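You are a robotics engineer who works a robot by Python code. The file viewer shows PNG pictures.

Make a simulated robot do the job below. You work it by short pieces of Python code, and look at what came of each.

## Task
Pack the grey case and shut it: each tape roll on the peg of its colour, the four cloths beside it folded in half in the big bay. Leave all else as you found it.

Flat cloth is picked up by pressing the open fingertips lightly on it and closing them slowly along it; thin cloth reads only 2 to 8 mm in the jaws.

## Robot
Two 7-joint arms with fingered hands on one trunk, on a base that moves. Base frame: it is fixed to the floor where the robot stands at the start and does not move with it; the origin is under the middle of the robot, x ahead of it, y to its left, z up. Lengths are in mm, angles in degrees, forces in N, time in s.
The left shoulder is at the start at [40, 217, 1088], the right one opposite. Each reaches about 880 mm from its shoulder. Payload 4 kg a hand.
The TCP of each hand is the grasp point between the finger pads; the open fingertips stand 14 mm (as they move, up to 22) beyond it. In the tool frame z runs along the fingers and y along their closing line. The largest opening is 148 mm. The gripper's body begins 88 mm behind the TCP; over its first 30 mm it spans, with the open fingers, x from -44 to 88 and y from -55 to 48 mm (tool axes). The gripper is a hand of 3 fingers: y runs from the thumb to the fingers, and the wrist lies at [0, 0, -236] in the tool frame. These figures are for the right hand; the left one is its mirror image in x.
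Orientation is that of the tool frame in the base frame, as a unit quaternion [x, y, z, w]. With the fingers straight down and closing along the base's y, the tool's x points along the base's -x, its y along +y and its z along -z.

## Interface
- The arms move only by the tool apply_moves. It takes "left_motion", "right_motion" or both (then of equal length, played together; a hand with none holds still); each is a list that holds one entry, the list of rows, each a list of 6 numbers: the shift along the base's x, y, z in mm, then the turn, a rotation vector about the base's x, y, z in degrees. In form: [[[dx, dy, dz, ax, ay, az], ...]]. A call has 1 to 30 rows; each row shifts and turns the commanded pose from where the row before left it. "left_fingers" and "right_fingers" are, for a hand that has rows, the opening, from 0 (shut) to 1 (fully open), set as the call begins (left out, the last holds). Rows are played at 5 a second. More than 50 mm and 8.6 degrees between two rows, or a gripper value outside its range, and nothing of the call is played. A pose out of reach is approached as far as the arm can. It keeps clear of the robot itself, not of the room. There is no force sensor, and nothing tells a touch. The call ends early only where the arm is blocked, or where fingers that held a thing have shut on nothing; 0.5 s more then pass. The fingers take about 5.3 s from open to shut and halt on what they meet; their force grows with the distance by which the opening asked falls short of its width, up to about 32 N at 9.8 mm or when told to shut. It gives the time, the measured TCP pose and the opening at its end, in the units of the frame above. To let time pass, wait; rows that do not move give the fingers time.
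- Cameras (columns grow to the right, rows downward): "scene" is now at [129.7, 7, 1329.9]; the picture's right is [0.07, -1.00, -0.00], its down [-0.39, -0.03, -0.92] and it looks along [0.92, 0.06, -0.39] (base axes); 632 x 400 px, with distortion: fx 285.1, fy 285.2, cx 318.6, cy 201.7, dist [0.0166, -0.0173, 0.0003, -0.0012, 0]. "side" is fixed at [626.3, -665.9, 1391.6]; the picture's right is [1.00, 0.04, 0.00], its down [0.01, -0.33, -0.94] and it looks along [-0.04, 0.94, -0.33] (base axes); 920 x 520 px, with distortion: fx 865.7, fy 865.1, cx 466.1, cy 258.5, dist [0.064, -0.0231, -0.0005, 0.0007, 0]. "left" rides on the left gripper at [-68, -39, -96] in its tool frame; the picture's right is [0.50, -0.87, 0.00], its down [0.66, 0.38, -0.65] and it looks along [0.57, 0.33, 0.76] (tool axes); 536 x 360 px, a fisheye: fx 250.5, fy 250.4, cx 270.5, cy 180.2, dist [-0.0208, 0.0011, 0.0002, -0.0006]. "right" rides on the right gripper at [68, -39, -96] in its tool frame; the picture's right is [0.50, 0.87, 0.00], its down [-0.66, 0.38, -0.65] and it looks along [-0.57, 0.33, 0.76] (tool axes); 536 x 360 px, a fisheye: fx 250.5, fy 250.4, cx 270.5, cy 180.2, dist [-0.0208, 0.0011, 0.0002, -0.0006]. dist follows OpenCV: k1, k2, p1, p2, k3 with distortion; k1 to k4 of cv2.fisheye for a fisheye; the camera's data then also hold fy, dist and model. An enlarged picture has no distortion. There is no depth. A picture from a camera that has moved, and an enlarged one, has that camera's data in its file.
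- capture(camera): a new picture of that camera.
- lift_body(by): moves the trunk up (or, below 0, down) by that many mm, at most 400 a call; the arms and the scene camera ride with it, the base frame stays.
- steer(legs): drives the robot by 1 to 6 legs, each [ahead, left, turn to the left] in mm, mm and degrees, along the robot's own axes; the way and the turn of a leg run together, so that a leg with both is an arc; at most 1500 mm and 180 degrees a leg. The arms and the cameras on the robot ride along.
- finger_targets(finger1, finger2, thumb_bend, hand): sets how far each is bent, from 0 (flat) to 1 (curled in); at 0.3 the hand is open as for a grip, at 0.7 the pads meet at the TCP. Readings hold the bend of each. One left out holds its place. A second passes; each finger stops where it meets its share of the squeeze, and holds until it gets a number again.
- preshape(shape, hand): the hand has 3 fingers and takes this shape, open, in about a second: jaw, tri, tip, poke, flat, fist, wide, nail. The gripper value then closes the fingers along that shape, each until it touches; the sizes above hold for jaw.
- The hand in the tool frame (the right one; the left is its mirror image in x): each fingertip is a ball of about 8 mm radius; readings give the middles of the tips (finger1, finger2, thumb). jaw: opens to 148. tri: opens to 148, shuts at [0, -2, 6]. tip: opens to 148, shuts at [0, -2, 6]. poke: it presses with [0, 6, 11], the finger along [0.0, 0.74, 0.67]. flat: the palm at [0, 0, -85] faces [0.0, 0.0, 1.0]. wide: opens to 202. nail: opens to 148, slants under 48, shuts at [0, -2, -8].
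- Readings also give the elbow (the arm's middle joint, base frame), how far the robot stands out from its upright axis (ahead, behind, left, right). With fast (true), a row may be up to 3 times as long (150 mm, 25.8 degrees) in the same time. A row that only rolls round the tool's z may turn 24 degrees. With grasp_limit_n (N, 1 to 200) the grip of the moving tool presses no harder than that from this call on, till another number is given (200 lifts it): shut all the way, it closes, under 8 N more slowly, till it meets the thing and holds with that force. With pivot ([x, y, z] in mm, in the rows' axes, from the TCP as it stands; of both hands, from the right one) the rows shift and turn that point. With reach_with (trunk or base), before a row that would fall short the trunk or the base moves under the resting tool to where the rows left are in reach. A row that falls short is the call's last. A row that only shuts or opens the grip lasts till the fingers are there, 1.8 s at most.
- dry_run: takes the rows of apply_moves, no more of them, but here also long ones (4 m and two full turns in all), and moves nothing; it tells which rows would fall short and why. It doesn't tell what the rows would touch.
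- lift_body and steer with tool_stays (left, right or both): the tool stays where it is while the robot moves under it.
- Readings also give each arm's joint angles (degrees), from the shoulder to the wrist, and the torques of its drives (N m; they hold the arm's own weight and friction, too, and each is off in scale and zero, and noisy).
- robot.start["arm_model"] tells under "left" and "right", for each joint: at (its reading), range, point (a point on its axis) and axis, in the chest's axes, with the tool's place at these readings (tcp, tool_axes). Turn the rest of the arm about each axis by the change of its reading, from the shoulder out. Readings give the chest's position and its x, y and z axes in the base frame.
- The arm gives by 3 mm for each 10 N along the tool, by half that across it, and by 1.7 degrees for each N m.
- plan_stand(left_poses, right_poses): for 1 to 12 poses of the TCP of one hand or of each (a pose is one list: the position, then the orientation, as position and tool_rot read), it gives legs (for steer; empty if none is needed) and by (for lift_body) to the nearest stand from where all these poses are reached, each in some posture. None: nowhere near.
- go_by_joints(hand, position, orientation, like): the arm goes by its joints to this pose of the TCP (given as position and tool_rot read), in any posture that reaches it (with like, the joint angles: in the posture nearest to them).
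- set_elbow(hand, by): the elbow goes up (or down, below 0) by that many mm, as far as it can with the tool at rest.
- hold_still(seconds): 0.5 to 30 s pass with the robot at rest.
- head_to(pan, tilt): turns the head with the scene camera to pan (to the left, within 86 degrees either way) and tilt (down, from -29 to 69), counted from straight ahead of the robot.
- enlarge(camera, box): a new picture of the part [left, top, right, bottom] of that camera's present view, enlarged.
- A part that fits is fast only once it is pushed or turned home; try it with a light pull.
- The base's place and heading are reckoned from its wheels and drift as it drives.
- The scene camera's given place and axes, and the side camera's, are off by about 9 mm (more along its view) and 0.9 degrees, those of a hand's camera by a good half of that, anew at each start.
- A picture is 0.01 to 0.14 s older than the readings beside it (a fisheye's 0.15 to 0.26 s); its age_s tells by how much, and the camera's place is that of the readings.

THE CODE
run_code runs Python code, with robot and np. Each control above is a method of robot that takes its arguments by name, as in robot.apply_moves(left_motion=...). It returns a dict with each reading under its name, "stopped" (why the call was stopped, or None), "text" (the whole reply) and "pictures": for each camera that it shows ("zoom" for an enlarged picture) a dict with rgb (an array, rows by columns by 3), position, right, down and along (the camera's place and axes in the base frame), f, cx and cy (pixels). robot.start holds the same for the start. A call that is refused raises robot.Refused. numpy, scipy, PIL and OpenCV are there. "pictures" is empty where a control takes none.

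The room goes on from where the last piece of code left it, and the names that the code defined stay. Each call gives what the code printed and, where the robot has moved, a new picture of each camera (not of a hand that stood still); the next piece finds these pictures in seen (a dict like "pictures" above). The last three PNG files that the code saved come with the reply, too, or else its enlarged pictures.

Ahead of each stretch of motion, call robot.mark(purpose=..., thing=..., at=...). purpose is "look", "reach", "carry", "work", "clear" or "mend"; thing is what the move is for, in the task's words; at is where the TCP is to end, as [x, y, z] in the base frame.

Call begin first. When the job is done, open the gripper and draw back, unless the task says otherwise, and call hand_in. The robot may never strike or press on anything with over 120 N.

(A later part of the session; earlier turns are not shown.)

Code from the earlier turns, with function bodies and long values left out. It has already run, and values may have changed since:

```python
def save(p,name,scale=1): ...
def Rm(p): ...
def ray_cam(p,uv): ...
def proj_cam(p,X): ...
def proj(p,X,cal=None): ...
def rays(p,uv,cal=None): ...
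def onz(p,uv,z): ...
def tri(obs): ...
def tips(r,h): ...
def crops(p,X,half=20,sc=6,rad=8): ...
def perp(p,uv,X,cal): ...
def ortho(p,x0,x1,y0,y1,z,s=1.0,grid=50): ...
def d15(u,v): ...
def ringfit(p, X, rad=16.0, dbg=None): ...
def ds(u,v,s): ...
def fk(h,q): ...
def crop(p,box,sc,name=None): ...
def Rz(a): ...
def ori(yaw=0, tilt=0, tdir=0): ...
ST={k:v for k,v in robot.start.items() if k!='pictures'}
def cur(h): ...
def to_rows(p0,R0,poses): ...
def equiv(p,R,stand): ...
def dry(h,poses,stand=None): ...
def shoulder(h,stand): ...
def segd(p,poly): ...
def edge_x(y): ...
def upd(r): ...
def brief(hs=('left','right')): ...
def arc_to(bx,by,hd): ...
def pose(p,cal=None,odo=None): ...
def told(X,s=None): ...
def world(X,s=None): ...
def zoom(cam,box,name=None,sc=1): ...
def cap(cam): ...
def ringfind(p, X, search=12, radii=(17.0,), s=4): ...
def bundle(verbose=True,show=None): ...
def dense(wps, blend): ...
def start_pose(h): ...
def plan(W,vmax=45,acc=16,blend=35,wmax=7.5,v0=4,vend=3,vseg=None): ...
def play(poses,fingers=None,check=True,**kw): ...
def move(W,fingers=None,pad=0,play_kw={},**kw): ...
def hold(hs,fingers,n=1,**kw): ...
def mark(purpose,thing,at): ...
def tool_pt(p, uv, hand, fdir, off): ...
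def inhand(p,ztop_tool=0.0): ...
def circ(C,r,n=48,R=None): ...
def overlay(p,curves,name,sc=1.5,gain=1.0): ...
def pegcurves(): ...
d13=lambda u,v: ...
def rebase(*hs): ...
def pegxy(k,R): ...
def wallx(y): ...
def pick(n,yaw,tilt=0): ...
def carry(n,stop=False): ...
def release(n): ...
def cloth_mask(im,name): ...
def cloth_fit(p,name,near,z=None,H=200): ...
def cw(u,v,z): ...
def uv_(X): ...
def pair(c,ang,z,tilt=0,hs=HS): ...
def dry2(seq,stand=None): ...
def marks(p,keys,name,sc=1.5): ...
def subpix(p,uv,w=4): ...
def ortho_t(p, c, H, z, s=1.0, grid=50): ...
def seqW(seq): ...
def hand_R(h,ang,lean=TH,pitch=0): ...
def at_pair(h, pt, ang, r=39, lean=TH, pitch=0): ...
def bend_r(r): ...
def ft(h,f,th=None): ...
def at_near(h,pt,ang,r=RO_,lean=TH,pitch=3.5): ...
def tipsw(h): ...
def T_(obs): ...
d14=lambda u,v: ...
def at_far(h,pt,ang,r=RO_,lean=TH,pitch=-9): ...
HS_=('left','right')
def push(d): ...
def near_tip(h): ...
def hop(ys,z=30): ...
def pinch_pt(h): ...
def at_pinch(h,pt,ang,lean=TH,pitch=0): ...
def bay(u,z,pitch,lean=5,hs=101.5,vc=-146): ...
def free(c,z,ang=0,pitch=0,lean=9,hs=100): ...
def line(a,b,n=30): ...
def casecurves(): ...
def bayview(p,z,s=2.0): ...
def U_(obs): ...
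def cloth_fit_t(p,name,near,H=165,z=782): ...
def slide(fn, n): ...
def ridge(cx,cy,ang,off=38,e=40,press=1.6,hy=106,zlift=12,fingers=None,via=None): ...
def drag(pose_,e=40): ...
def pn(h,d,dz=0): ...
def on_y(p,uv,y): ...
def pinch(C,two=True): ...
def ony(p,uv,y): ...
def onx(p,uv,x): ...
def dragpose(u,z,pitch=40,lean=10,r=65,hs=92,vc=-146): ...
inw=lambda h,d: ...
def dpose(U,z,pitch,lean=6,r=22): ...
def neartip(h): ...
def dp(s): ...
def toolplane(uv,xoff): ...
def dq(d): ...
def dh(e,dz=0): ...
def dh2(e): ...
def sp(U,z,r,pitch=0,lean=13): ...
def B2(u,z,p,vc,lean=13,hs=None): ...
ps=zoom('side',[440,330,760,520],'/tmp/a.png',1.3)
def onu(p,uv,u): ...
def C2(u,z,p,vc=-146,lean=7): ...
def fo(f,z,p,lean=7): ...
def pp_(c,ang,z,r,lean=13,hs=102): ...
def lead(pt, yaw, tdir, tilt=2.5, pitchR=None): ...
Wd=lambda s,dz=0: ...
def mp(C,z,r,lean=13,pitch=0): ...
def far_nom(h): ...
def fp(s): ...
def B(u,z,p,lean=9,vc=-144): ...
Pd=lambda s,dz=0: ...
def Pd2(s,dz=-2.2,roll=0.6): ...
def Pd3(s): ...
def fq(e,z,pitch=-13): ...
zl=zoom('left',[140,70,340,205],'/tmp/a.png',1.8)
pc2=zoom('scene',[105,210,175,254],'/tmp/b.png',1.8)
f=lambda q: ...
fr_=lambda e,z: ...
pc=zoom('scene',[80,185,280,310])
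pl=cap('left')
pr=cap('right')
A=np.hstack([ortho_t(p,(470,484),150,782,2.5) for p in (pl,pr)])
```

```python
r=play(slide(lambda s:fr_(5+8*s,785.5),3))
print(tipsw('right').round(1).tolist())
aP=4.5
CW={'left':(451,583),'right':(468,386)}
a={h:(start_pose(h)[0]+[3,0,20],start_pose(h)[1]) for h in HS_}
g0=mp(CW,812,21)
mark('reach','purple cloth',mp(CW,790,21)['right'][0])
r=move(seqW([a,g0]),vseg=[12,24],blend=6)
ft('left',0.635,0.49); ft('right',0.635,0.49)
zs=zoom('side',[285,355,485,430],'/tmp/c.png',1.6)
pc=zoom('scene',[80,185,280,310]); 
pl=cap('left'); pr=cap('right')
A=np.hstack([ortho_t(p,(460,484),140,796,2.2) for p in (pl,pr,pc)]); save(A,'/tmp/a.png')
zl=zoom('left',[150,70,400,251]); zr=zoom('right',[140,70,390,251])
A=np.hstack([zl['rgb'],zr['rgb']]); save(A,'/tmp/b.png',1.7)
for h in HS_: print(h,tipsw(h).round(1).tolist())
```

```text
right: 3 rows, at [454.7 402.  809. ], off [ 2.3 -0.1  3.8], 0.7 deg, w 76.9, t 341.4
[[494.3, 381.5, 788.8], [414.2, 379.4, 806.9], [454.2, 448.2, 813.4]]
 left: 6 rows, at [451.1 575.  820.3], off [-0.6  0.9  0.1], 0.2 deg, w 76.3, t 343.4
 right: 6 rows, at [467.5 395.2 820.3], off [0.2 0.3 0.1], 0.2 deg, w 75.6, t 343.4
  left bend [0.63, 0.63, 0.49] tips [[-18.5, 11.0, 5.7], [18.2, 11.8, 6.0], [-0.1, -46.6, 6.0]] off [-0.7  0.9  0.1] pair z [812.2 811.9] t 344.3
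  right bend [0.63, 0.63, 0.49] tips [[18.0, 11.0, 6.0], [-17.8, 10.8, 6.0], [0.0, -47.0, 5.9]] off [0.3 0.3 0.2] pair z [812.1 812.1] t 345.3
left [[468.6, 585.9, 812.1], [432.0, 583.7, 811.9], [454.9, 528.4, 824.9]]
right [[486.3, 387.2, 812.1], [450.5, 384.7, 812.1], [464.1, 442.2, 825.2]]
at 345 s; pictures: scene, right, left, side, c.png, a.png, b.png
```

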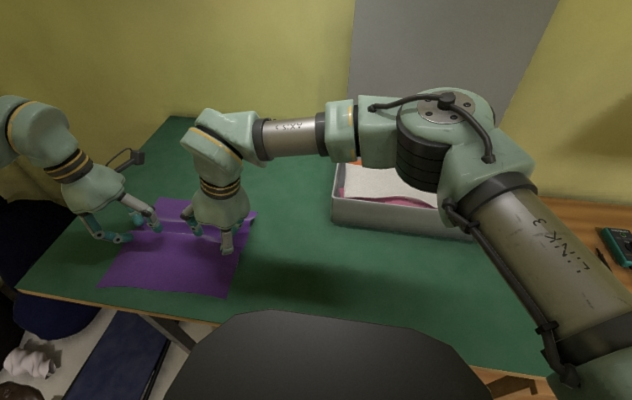

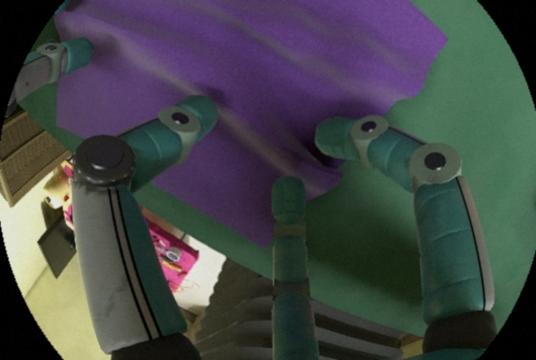

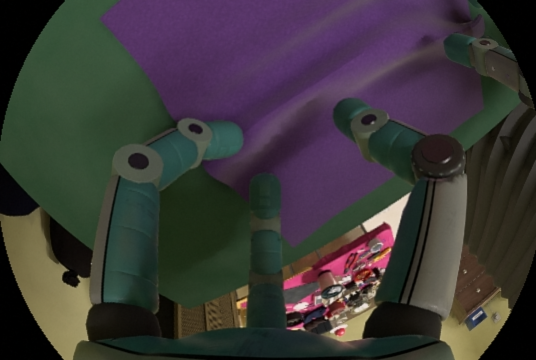

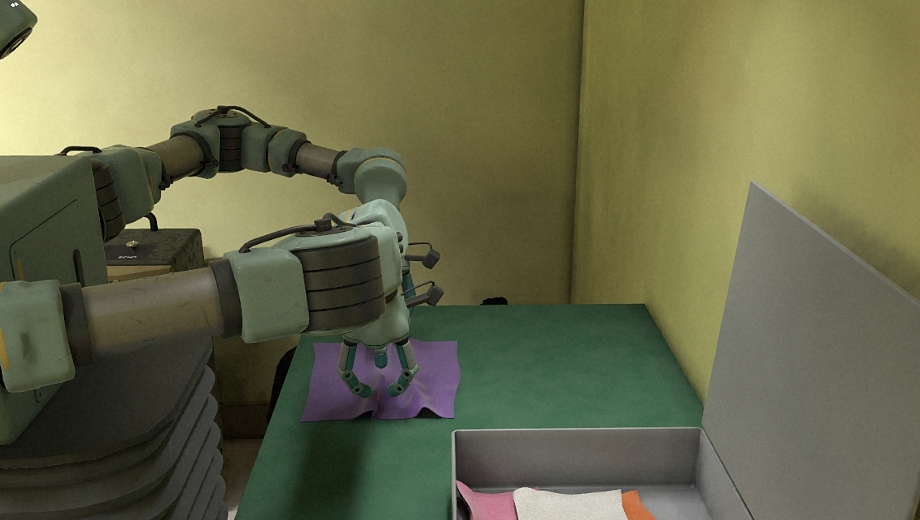

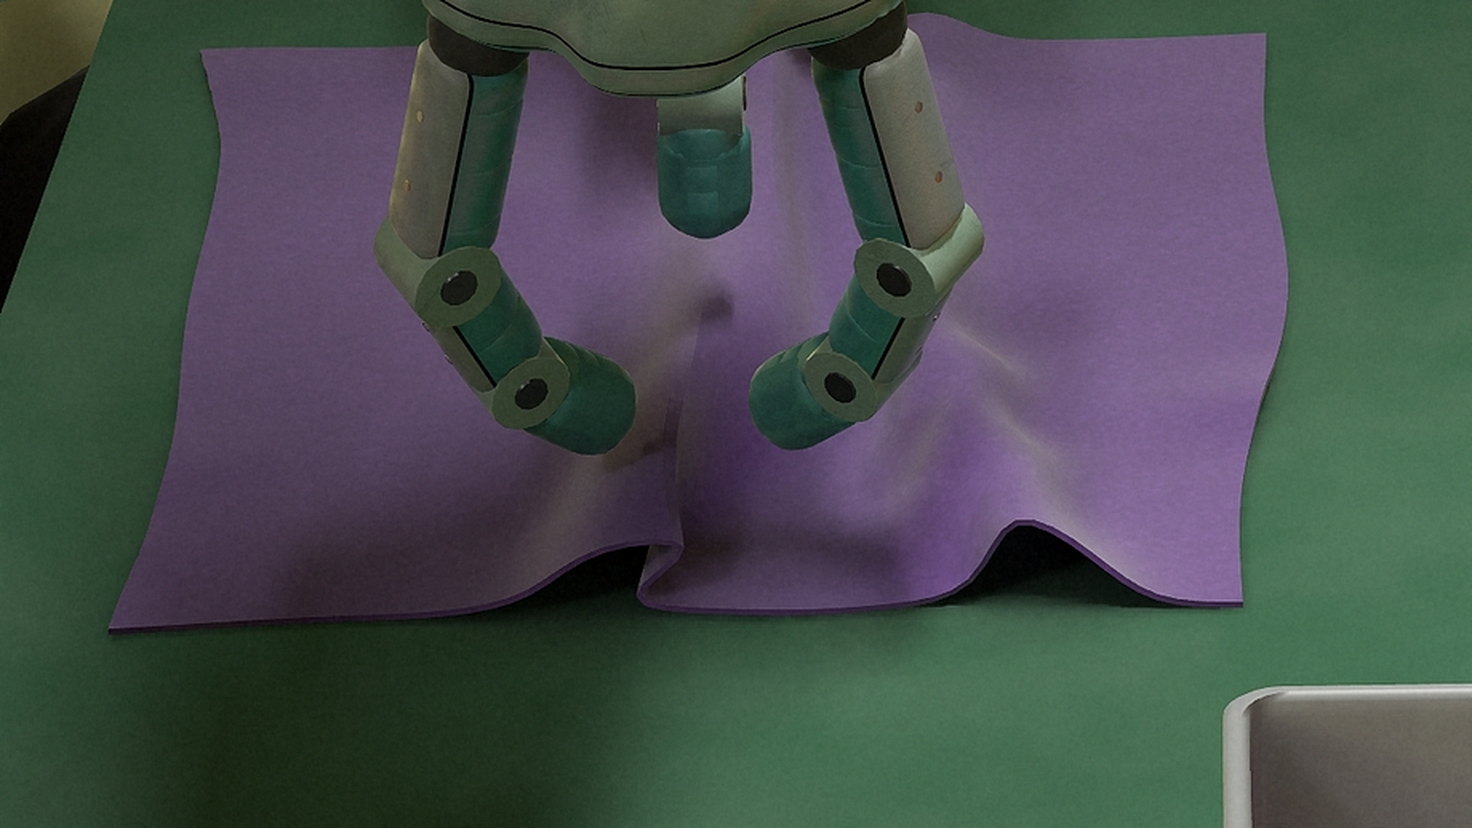

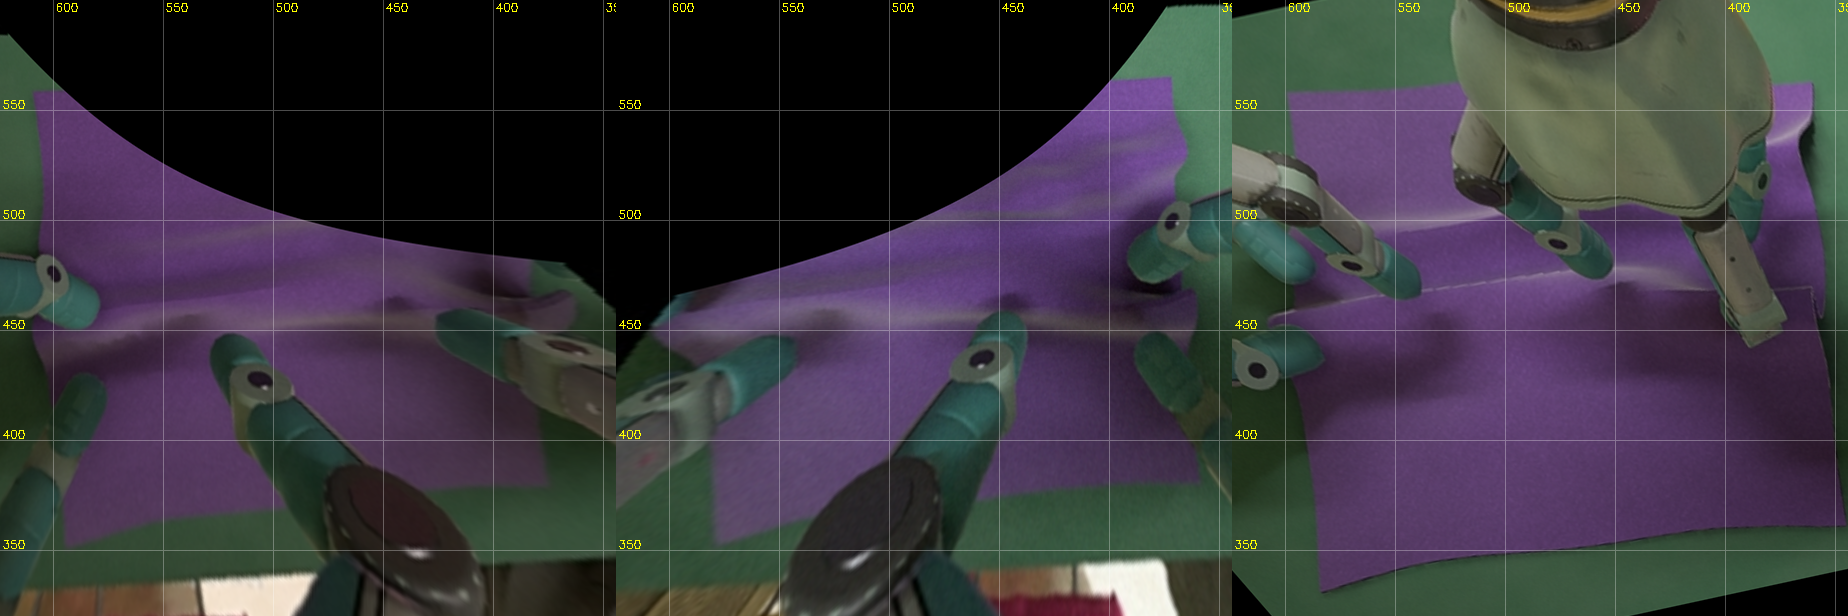

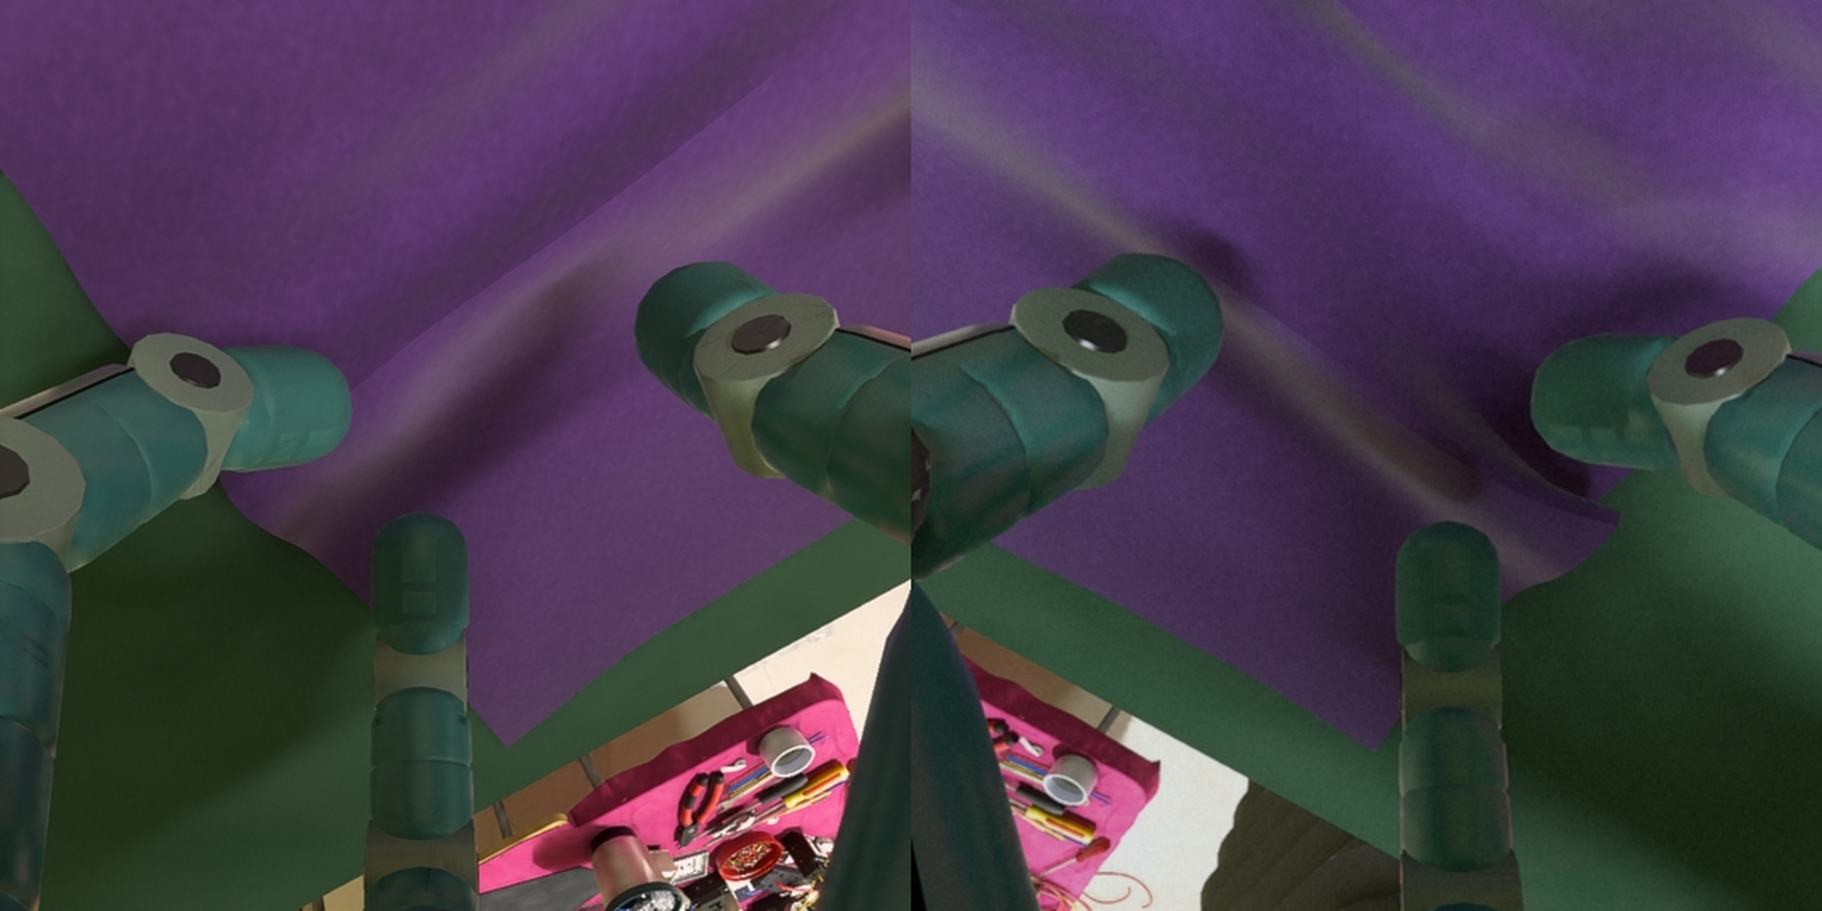

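```python
rebase(*HS_)
CW={'left':(454,584),'right':(467,385)}
g1=mp(CW,802,21); g2=mp(CW,789.3,21)
mark('work','purple cloth',g2['right'][0])
r=move(seqW([g1,g2]),vseg=[8,5],blend=2)
for h in HS_: print(h,tipsw(h).round(1).tolist())
zs0=zoom('side',[285,355,485,430])
ft('left',0.715); ft('right',0.715)
zl=zoom('left',[150,70,400,251]); zr=zoom('right',[140,70,390,251])
A=np.hstack([zl['rgb'],zr['rgb']]); save(A,'/tmp/a.png',1.7)
pl=cap('left'); pr=cap('right')
A=np.hstack([ortho_t(p,(470,484),150,782,2.5) for p in (pl,pr)]); save(A,'/tmp/b.png')
zs=zoom('side',[285,355,485,430]); save(np.vstack([zs0['rgb'][200:],zs['rgb'][200:]]),'/tmp/c.png',1.6)
for h in HS_: print(h,tipsw(h).round(1).tolist())
```

```text
left: 4 rows, at [455.3 575.3 798.1], off [0.6 0.2 0.6], 0.3 deg, w 45.0, t 346.5
 right: 4 rows, at [466.6 393.7 798. ], off [ 0.3 -0.2  0.5], 0.2 deg, w 45.0, t 346.5
left [[472.8, 586.2, 789.9], [436.3, 583.9, 789.7], [459.3, 528.7, 802.7]]
right [[484.8, 385.9, 790.0], [449.5, 383.2, 789.7], [463.1, 440.7, 802.8]]
  left bend [0.7, 0.7, 0.49] tips [[-7.9, 3.2, 5.6], [8.3, 3.4, 6.2], [-0.1, -46.6, 6.0]] off [ 0.7 -0.  -0.3] pair z [791.  790.4] t 347.3
  right bend [0.7, 0.69, 0.49] tips [[8.0, 3.6, 6.0], [-7.3, 4.3, 6.1], [0.0, -47.0, 5.9]] off [-0.1 -0.1 -0.3] pair z [790.5 790.3] t 348.2
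left [[462.9, 577.8, 791.2], [446.8, 576.5, 790.6], [459.1, 528.7, 802.0]]
right [[474.3, 392.3, 790.5], [459.1, 390.4, 790.3], [462.6, 440.8, 802.0]]
at 348 s; pictures: scene, right, left, side, a.png, b.png, c.png
```

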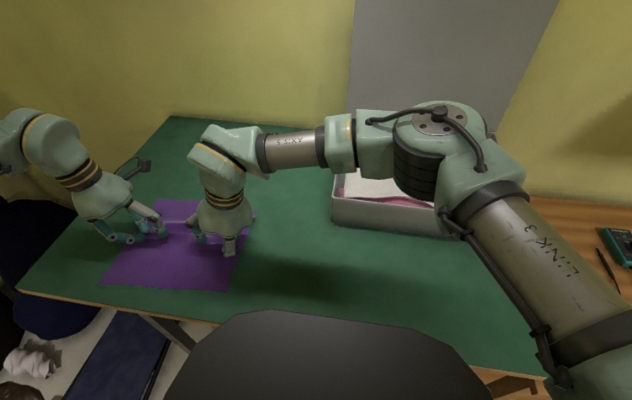

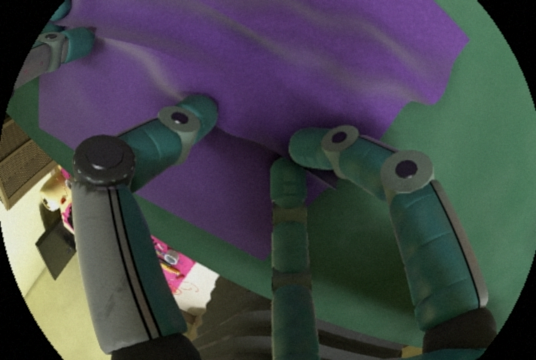

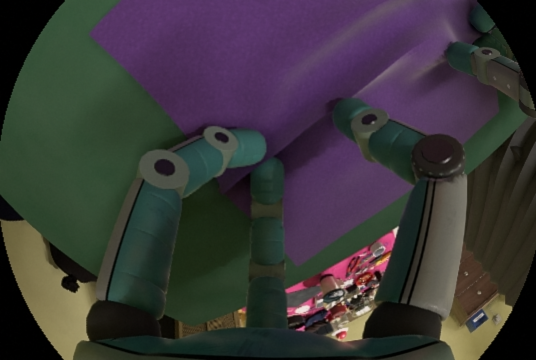

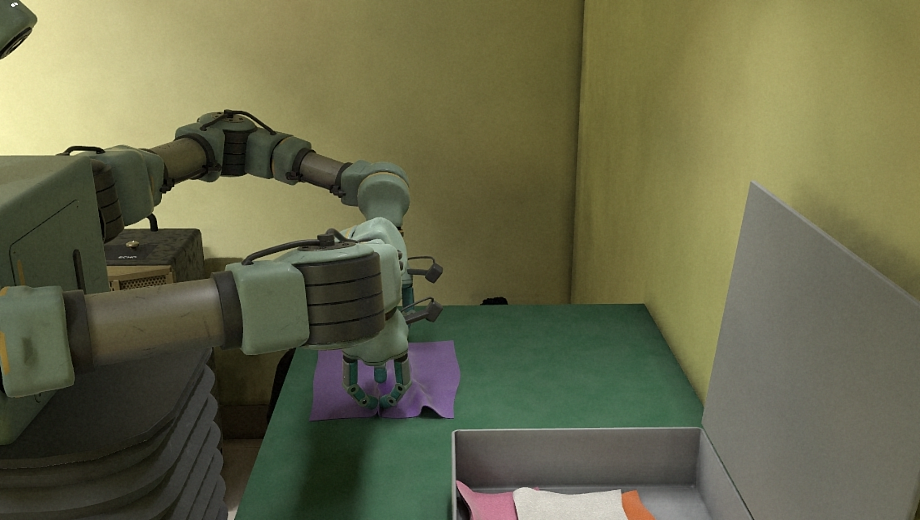

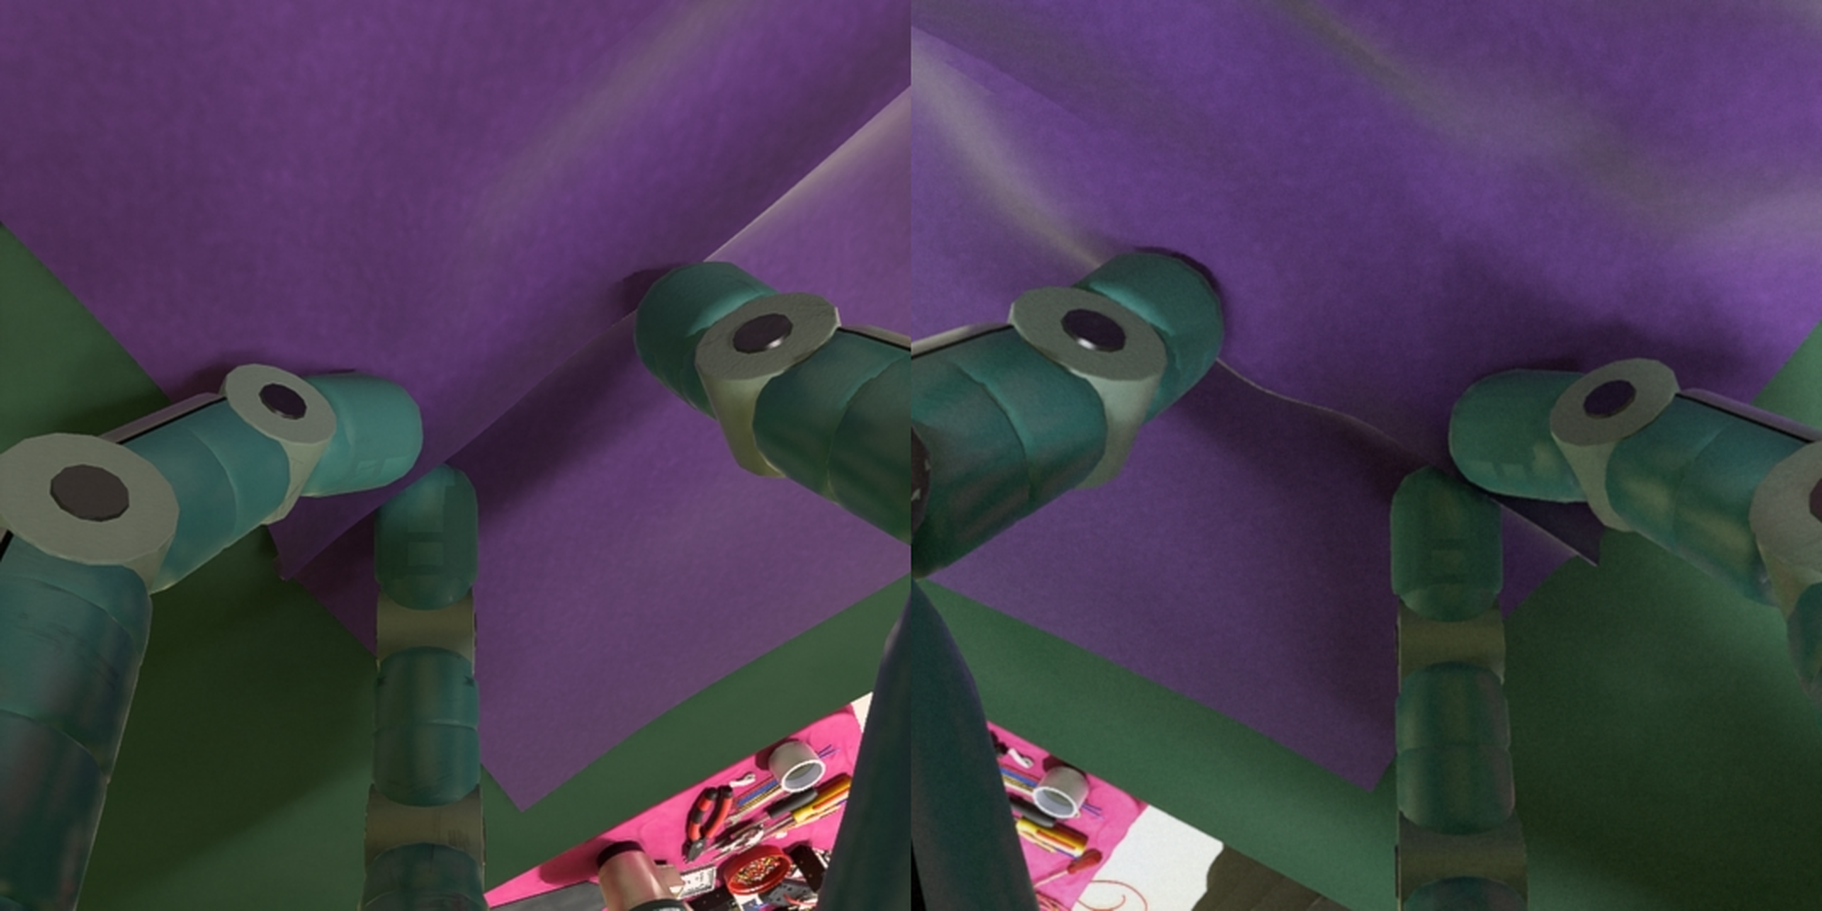

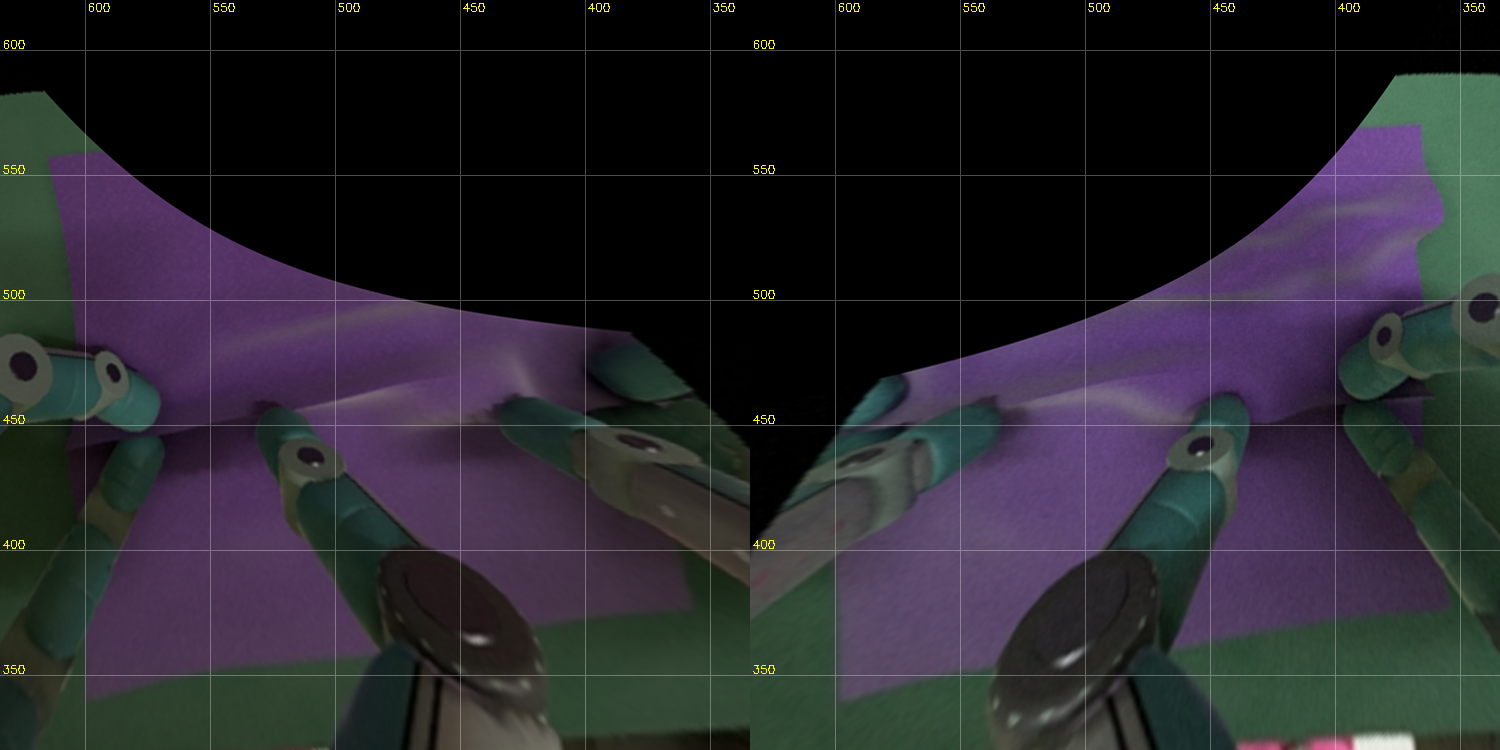

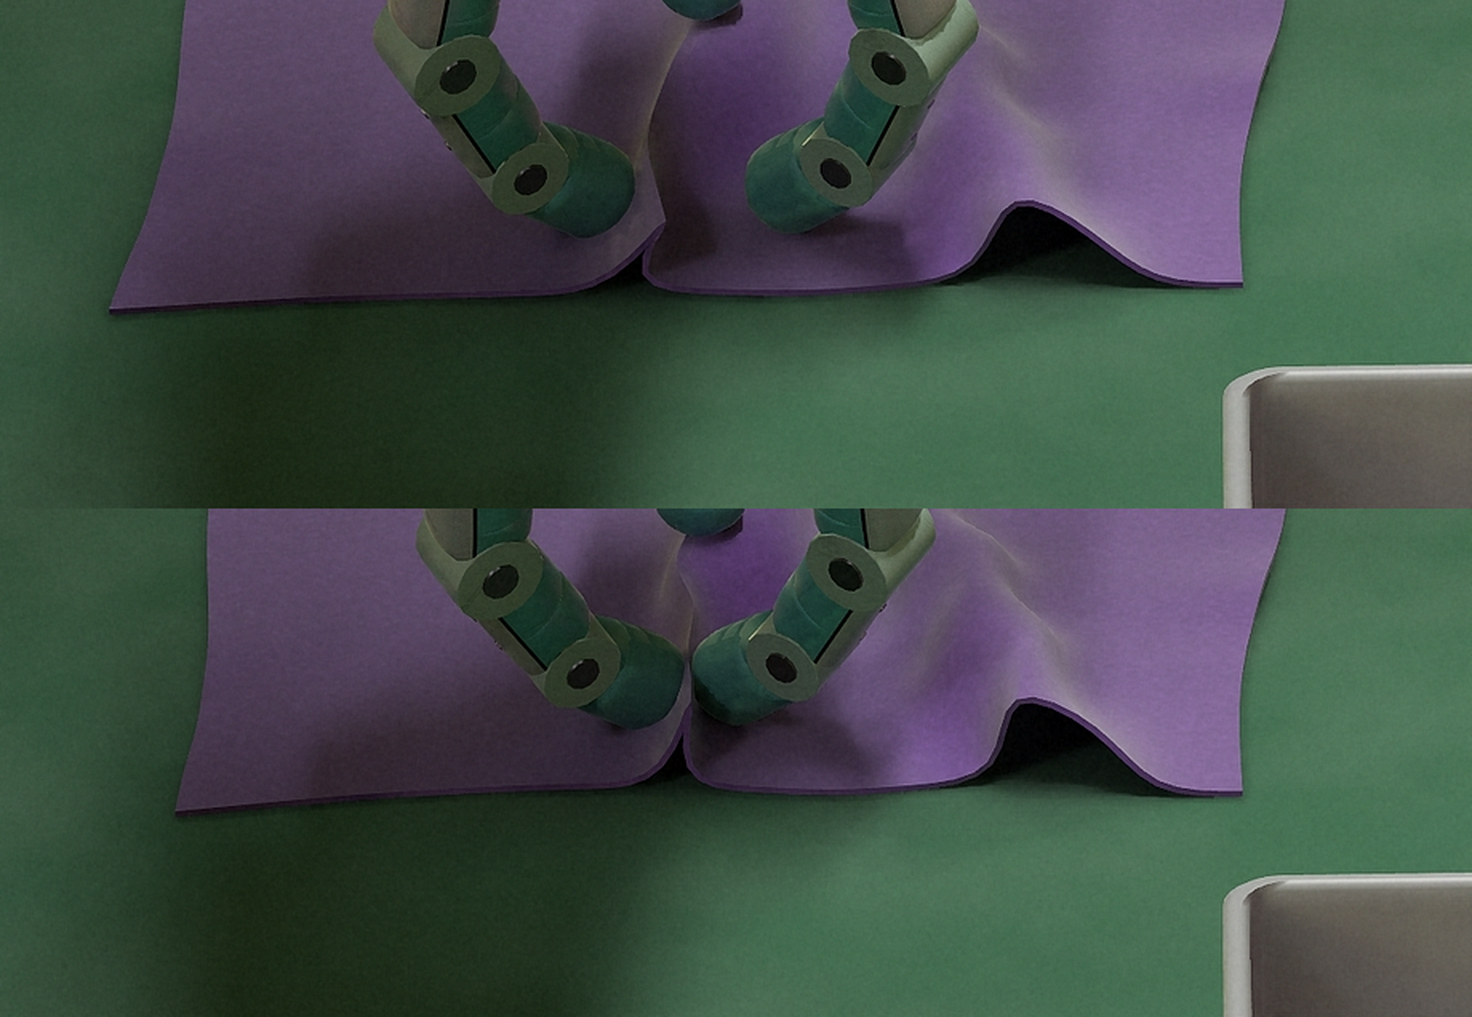

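```python
import inspect
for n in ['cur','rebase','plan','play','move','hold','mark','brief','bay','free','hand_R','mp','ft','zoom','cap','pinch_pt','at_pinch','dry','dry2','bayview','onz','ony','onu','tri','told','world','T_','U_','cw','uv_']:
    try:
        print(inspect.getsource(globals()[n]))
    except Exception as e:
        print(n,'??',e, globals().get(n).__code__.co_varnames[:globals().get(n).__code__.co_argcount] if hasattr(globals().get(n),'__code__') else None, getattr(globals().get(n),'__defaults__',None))
print(HS_, aP)
```

```text
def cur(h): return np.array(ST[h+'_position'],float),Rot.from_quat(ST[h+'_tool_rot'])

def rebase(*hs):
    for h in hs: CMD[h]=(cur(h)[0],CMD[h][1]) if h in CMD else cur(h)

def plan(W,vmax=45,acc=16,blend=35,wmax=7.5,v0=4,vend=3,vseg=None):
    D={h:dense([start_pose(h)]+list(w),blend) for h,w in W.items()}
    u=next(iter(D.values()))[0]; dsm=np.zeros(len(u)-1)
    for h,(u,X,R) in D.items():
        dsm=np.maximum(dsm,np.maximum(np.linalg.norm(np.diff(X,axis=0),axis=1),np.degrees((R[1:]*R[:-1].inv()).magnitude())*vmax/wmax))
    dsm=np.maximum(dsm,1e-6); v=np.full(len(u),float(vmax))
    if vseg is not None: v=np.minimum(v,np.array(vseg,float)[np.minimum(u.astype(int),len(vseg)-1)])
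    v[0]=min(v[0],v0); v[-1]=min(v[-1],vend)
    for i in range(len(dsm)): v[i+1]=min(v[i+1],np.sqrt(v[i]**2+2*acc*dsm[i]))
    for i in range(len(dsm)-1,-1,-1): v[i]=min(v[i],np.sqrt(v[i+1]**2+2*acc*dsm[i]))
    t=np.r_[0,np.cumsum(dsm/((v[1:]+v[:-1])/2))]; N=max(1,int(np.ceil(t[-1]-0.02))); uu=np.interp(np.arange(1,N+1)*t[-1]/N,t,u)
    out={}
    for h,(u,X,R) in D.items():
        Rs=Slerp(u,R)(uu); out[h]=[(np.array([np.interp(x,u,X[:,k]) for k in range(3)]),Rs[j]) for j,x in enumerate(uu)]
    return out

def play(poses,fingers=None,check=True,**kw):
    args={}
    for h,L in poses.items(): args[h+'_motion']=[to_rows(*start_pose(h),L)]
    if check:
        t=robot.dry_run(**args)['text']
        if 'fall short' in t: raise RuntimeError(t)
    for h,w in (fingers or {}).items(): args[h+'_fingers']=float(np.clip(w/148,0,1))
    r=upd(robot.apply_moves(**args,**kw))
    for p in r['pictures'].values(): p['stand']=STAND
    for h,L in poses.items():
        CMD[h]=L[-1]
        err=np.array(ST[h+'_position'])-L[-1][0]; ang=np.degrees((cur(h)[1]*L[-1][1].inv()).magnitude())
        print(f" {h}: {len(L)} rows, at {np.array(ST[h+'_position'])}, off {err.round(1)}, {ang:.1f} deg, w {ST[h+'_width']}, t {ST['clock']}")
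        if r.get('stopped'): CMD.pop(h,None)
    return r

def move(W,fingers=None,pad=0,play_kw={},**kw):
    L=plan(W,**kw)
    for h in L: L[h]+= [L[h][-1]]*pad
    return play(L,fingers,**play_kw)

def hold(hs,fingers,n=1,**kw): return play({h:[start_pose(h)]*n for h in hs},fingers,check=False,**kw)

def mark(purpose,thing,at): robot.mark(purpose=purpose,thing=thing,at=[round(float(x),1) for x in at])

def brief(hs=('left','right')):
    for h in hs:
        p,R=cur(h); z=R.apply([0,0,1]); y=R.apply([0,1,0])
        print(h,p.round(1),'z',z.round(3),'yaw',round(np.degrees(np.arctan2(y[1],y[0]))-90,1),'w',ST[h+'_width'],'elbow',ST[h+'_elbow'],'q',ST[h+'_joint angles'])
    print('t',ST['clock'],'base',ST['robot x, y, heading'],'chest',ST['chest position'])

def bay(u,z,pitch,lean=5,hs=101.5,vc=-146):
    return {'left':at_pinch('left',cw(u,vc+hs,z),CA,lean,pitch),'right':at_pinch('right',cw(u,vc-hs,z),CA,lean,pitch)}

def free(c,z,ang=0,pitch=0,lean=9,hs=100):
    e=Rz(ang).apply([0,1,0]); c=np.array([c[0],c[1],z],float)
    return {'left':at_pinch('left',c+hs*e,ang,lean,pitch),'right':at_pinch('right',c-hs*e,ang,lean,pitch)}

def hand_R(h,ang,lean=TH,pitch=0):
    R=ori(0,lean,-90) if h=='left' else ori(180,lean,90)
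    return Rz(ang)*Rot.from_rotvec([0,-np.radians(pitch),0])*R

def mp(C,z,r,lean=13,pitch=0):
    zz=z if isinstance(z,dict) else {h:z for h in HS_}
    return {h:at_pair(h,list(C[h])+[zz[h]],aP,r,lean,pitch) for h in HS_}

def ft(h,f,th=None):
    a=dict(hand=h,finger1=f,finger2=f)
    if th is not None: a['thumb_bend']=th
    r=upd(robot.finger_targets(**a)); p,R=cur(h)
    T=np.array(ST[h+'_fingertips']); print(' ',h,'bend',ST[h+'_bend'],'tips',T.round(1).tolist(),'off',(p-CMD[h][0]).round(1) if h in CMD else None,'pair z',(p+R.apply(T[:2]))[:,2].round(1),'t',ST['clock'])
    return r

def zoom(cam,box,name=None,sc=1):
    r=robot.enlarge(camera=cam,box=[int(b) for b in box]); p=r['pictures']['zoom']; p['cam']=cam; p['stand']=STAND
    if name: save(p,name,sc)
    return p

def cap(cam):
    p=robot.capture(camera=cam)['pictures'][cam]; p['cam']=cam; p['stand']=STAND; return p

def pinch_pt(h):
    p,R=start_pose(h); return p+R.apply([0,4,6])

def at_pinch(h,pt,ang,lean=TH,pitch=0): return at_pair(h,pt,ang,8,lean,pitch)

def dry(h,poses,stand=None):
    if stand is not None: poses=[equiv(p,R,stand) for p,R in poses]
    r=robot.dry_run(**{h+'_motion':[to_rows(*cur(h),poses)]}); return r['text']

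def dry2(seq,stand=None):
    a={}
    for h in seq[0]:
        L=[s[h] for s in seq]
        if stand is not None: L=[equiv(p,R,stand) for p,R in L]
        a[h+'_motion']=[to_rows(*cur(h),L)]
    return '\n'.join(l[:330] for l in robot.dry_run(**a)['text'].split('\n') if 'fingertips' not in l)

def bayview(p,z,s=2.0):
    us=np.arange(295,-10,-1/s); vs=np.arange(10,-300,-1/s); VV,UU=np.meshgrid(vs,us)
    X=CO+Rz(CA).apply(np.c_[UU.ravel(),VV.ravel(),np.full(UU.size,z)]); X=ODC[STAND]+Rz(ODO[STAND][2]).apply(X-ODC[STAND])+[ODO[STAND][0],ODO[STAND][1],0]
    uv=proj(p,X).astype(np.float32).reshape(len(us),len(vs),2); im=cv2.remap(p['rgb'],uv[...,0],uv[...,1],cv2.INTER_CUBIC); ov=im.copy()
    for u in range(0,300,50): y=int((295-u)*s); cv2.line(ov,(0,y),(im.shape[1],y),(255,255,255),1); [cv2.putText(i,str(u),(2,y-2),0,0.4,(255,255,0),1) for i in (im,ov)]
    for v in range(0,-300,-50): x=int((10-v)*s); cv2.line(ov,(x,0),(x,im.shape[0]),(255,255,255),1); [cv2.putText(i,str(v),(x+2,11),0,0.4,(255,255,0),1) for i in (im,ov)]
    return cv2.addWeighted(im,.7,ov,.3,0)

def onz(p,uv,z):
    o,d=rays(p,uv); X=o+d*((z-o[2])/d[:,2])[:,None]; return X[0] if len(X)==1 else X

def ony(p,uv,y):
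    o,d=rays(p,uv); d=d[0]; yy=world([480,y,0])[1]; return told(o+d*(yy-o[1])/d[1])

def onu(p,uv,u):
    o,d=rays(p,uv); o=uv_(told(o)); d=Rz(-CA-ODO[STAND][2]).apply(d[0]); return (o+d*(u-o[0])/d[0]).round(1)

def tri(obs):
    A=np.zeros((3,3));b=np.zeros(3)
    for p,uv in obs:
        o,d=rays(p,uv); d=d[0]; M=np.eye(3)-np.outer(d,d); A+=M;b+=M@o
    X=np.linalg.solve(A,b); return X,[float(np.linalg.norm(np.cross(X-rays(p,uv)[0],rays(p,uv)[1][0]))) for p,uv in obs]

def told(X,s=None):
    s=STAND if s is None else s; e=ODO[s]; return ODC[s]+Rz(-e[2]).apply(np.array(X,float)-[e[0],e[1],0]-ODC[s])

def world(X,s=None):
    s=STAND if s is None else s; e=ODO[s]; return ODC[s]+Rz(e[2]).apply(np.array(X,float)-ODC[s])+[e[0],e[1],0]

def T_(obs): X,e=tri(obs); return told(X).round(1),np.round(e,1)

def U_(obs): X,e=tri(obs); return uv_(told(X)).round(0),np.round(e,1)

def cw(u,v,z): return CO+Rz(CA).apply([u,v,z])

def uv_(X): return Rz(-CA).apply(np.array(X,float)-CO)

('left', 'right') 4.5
at 348 s; pictures: none, as the robot has not moved
```

```python
brief()
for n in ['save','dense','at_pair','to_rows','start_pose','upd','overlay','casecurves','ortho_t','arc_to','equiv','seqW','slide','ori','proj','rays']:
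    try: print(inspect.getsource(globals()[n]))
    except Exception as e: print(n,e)
ps=cap('scene'); save(ps,'s0',2)
pd=cap('side'); save(pd,'d0',1.5)
print({h:pinch_pt(h).round(1) for h in HS_})
```

```text
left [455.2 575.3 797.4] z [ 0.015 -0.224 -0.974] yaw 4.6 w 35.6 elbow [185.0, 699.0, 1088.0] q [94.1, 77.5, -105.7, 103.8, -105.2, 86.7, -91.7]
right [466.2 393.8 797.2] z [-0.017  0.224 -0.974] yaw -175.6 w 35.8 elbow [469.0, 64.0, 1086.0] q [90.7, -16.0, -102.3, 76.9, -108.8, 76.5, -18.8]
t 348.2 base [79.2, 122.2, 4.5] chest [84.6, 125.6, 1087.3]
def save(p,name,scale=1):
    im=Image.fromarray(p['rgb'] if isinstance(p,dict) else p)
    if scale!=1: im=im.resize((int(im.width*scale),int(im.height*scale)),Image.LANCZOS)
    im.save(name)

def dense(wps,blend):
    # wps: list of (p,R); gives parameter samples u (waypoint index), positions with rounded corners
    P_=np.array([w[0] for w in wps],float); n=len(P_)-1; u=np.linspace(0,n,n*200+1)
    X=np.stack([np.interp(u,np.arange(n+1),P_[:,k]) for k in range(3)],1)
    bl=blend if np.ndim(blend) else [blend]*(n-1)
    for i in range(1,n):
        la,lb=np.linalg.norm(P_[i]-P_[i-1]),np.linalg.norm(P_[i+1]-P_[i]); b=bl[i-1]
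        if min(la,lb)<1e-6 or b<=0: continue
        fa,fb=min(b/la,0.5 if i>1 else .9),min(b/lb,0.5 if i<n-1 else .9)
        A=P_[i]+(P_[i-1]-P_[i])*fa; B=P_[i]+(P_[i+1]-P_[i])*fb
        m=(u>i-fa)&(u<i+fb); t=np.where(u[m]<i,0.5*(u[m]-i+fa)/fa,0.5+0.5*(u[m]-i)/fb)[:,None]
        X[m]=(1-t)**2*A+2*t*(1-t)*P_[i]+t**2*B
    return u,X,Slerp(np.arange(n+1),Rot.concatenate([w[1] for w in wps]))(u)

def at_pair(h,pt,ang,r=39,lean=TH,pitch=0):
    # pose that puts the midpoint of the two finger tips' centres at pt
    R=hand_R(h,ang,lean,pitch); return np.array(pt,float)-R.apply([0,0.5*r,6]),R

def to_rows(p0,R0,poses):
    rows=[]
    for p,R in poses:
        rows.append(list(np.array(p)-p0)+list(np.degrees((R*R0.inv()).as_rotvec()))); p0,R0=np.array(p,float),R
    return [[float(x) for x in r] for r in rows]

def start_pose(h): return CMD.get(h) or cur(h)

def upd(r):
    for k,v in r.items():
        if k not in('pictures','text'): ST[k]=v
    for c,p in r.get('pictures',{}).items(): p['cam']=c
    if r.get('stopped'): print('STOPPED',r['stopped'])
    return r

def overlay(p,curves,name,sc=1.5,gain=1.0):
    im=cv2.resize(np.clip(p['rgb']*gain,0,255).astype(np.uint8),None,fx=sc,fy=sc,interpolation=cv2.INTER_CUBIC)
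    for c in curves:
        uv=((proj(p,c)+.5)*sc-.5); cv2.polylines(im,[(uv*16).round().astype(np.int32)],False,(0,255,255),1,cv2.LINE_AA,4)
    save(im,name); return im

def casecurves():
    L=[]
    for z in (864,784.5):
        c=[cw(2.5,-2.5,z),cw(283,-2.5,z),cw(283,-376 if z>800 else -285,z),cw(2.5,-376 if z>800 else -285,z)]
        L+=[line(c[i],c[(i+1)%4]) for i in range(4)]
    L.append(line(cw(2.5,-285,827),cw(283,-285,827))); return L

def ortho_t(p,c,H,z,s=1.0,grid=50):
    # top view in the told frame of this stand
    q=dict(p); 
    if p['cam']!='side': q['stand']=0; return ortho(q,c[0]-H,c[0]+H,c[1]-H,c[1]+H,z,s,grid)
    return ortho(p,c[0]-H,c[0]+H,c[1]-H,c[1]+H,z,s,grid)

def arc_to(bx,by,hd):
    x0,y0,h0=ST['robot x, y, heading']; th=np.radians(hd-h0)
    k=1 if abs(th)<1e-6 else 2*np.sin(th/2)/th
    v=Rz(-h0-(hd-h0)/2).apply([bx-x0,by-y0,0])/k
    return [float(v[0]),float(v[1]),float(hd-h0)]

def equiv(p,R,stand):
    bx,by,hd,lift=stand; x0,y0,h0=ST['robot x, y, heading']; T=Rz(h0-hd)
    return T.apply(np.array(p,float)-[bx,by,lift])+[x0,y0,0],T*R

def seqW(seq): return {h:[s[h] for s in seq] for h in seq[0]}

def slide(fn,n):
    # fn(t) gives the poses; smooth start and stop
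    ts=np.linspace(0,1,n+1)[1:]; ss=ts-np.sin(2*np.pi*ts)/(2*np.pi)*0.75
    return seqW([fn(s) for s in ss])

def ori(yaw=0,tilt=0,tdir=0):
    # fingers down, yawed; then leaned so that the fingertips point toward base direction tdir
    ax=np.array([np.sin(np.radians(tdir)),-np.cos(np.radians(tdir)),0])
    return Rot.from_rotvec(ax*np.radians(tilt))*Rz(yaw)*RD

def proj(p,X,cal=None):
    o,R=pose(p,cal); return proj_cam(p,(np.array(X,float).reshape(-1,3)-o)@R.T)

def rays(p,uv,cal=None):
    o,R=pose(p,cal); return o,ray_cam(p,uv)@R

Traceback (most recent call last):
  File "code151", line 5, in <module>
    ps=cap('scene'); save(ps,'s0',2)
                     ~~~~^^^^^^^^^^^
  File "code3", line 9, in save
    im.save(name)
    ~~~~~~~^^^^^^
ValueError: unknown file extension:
at 348 s; pictures: none, as the robot has not moved
```

```python
ps=cap('scene'); save(ps,'s0.png',2)
pd=cap('side'); save(pd,'d0.png',1.5)
print({h:pinch_pt(h).round(1) for h in HS_})
```

```text
{'left': array([454.5, 577.7, 790.8]), 'right': array([466.5, 391.3, 790.8])}
at 348 s; pictures: s0.png, d0.png
```

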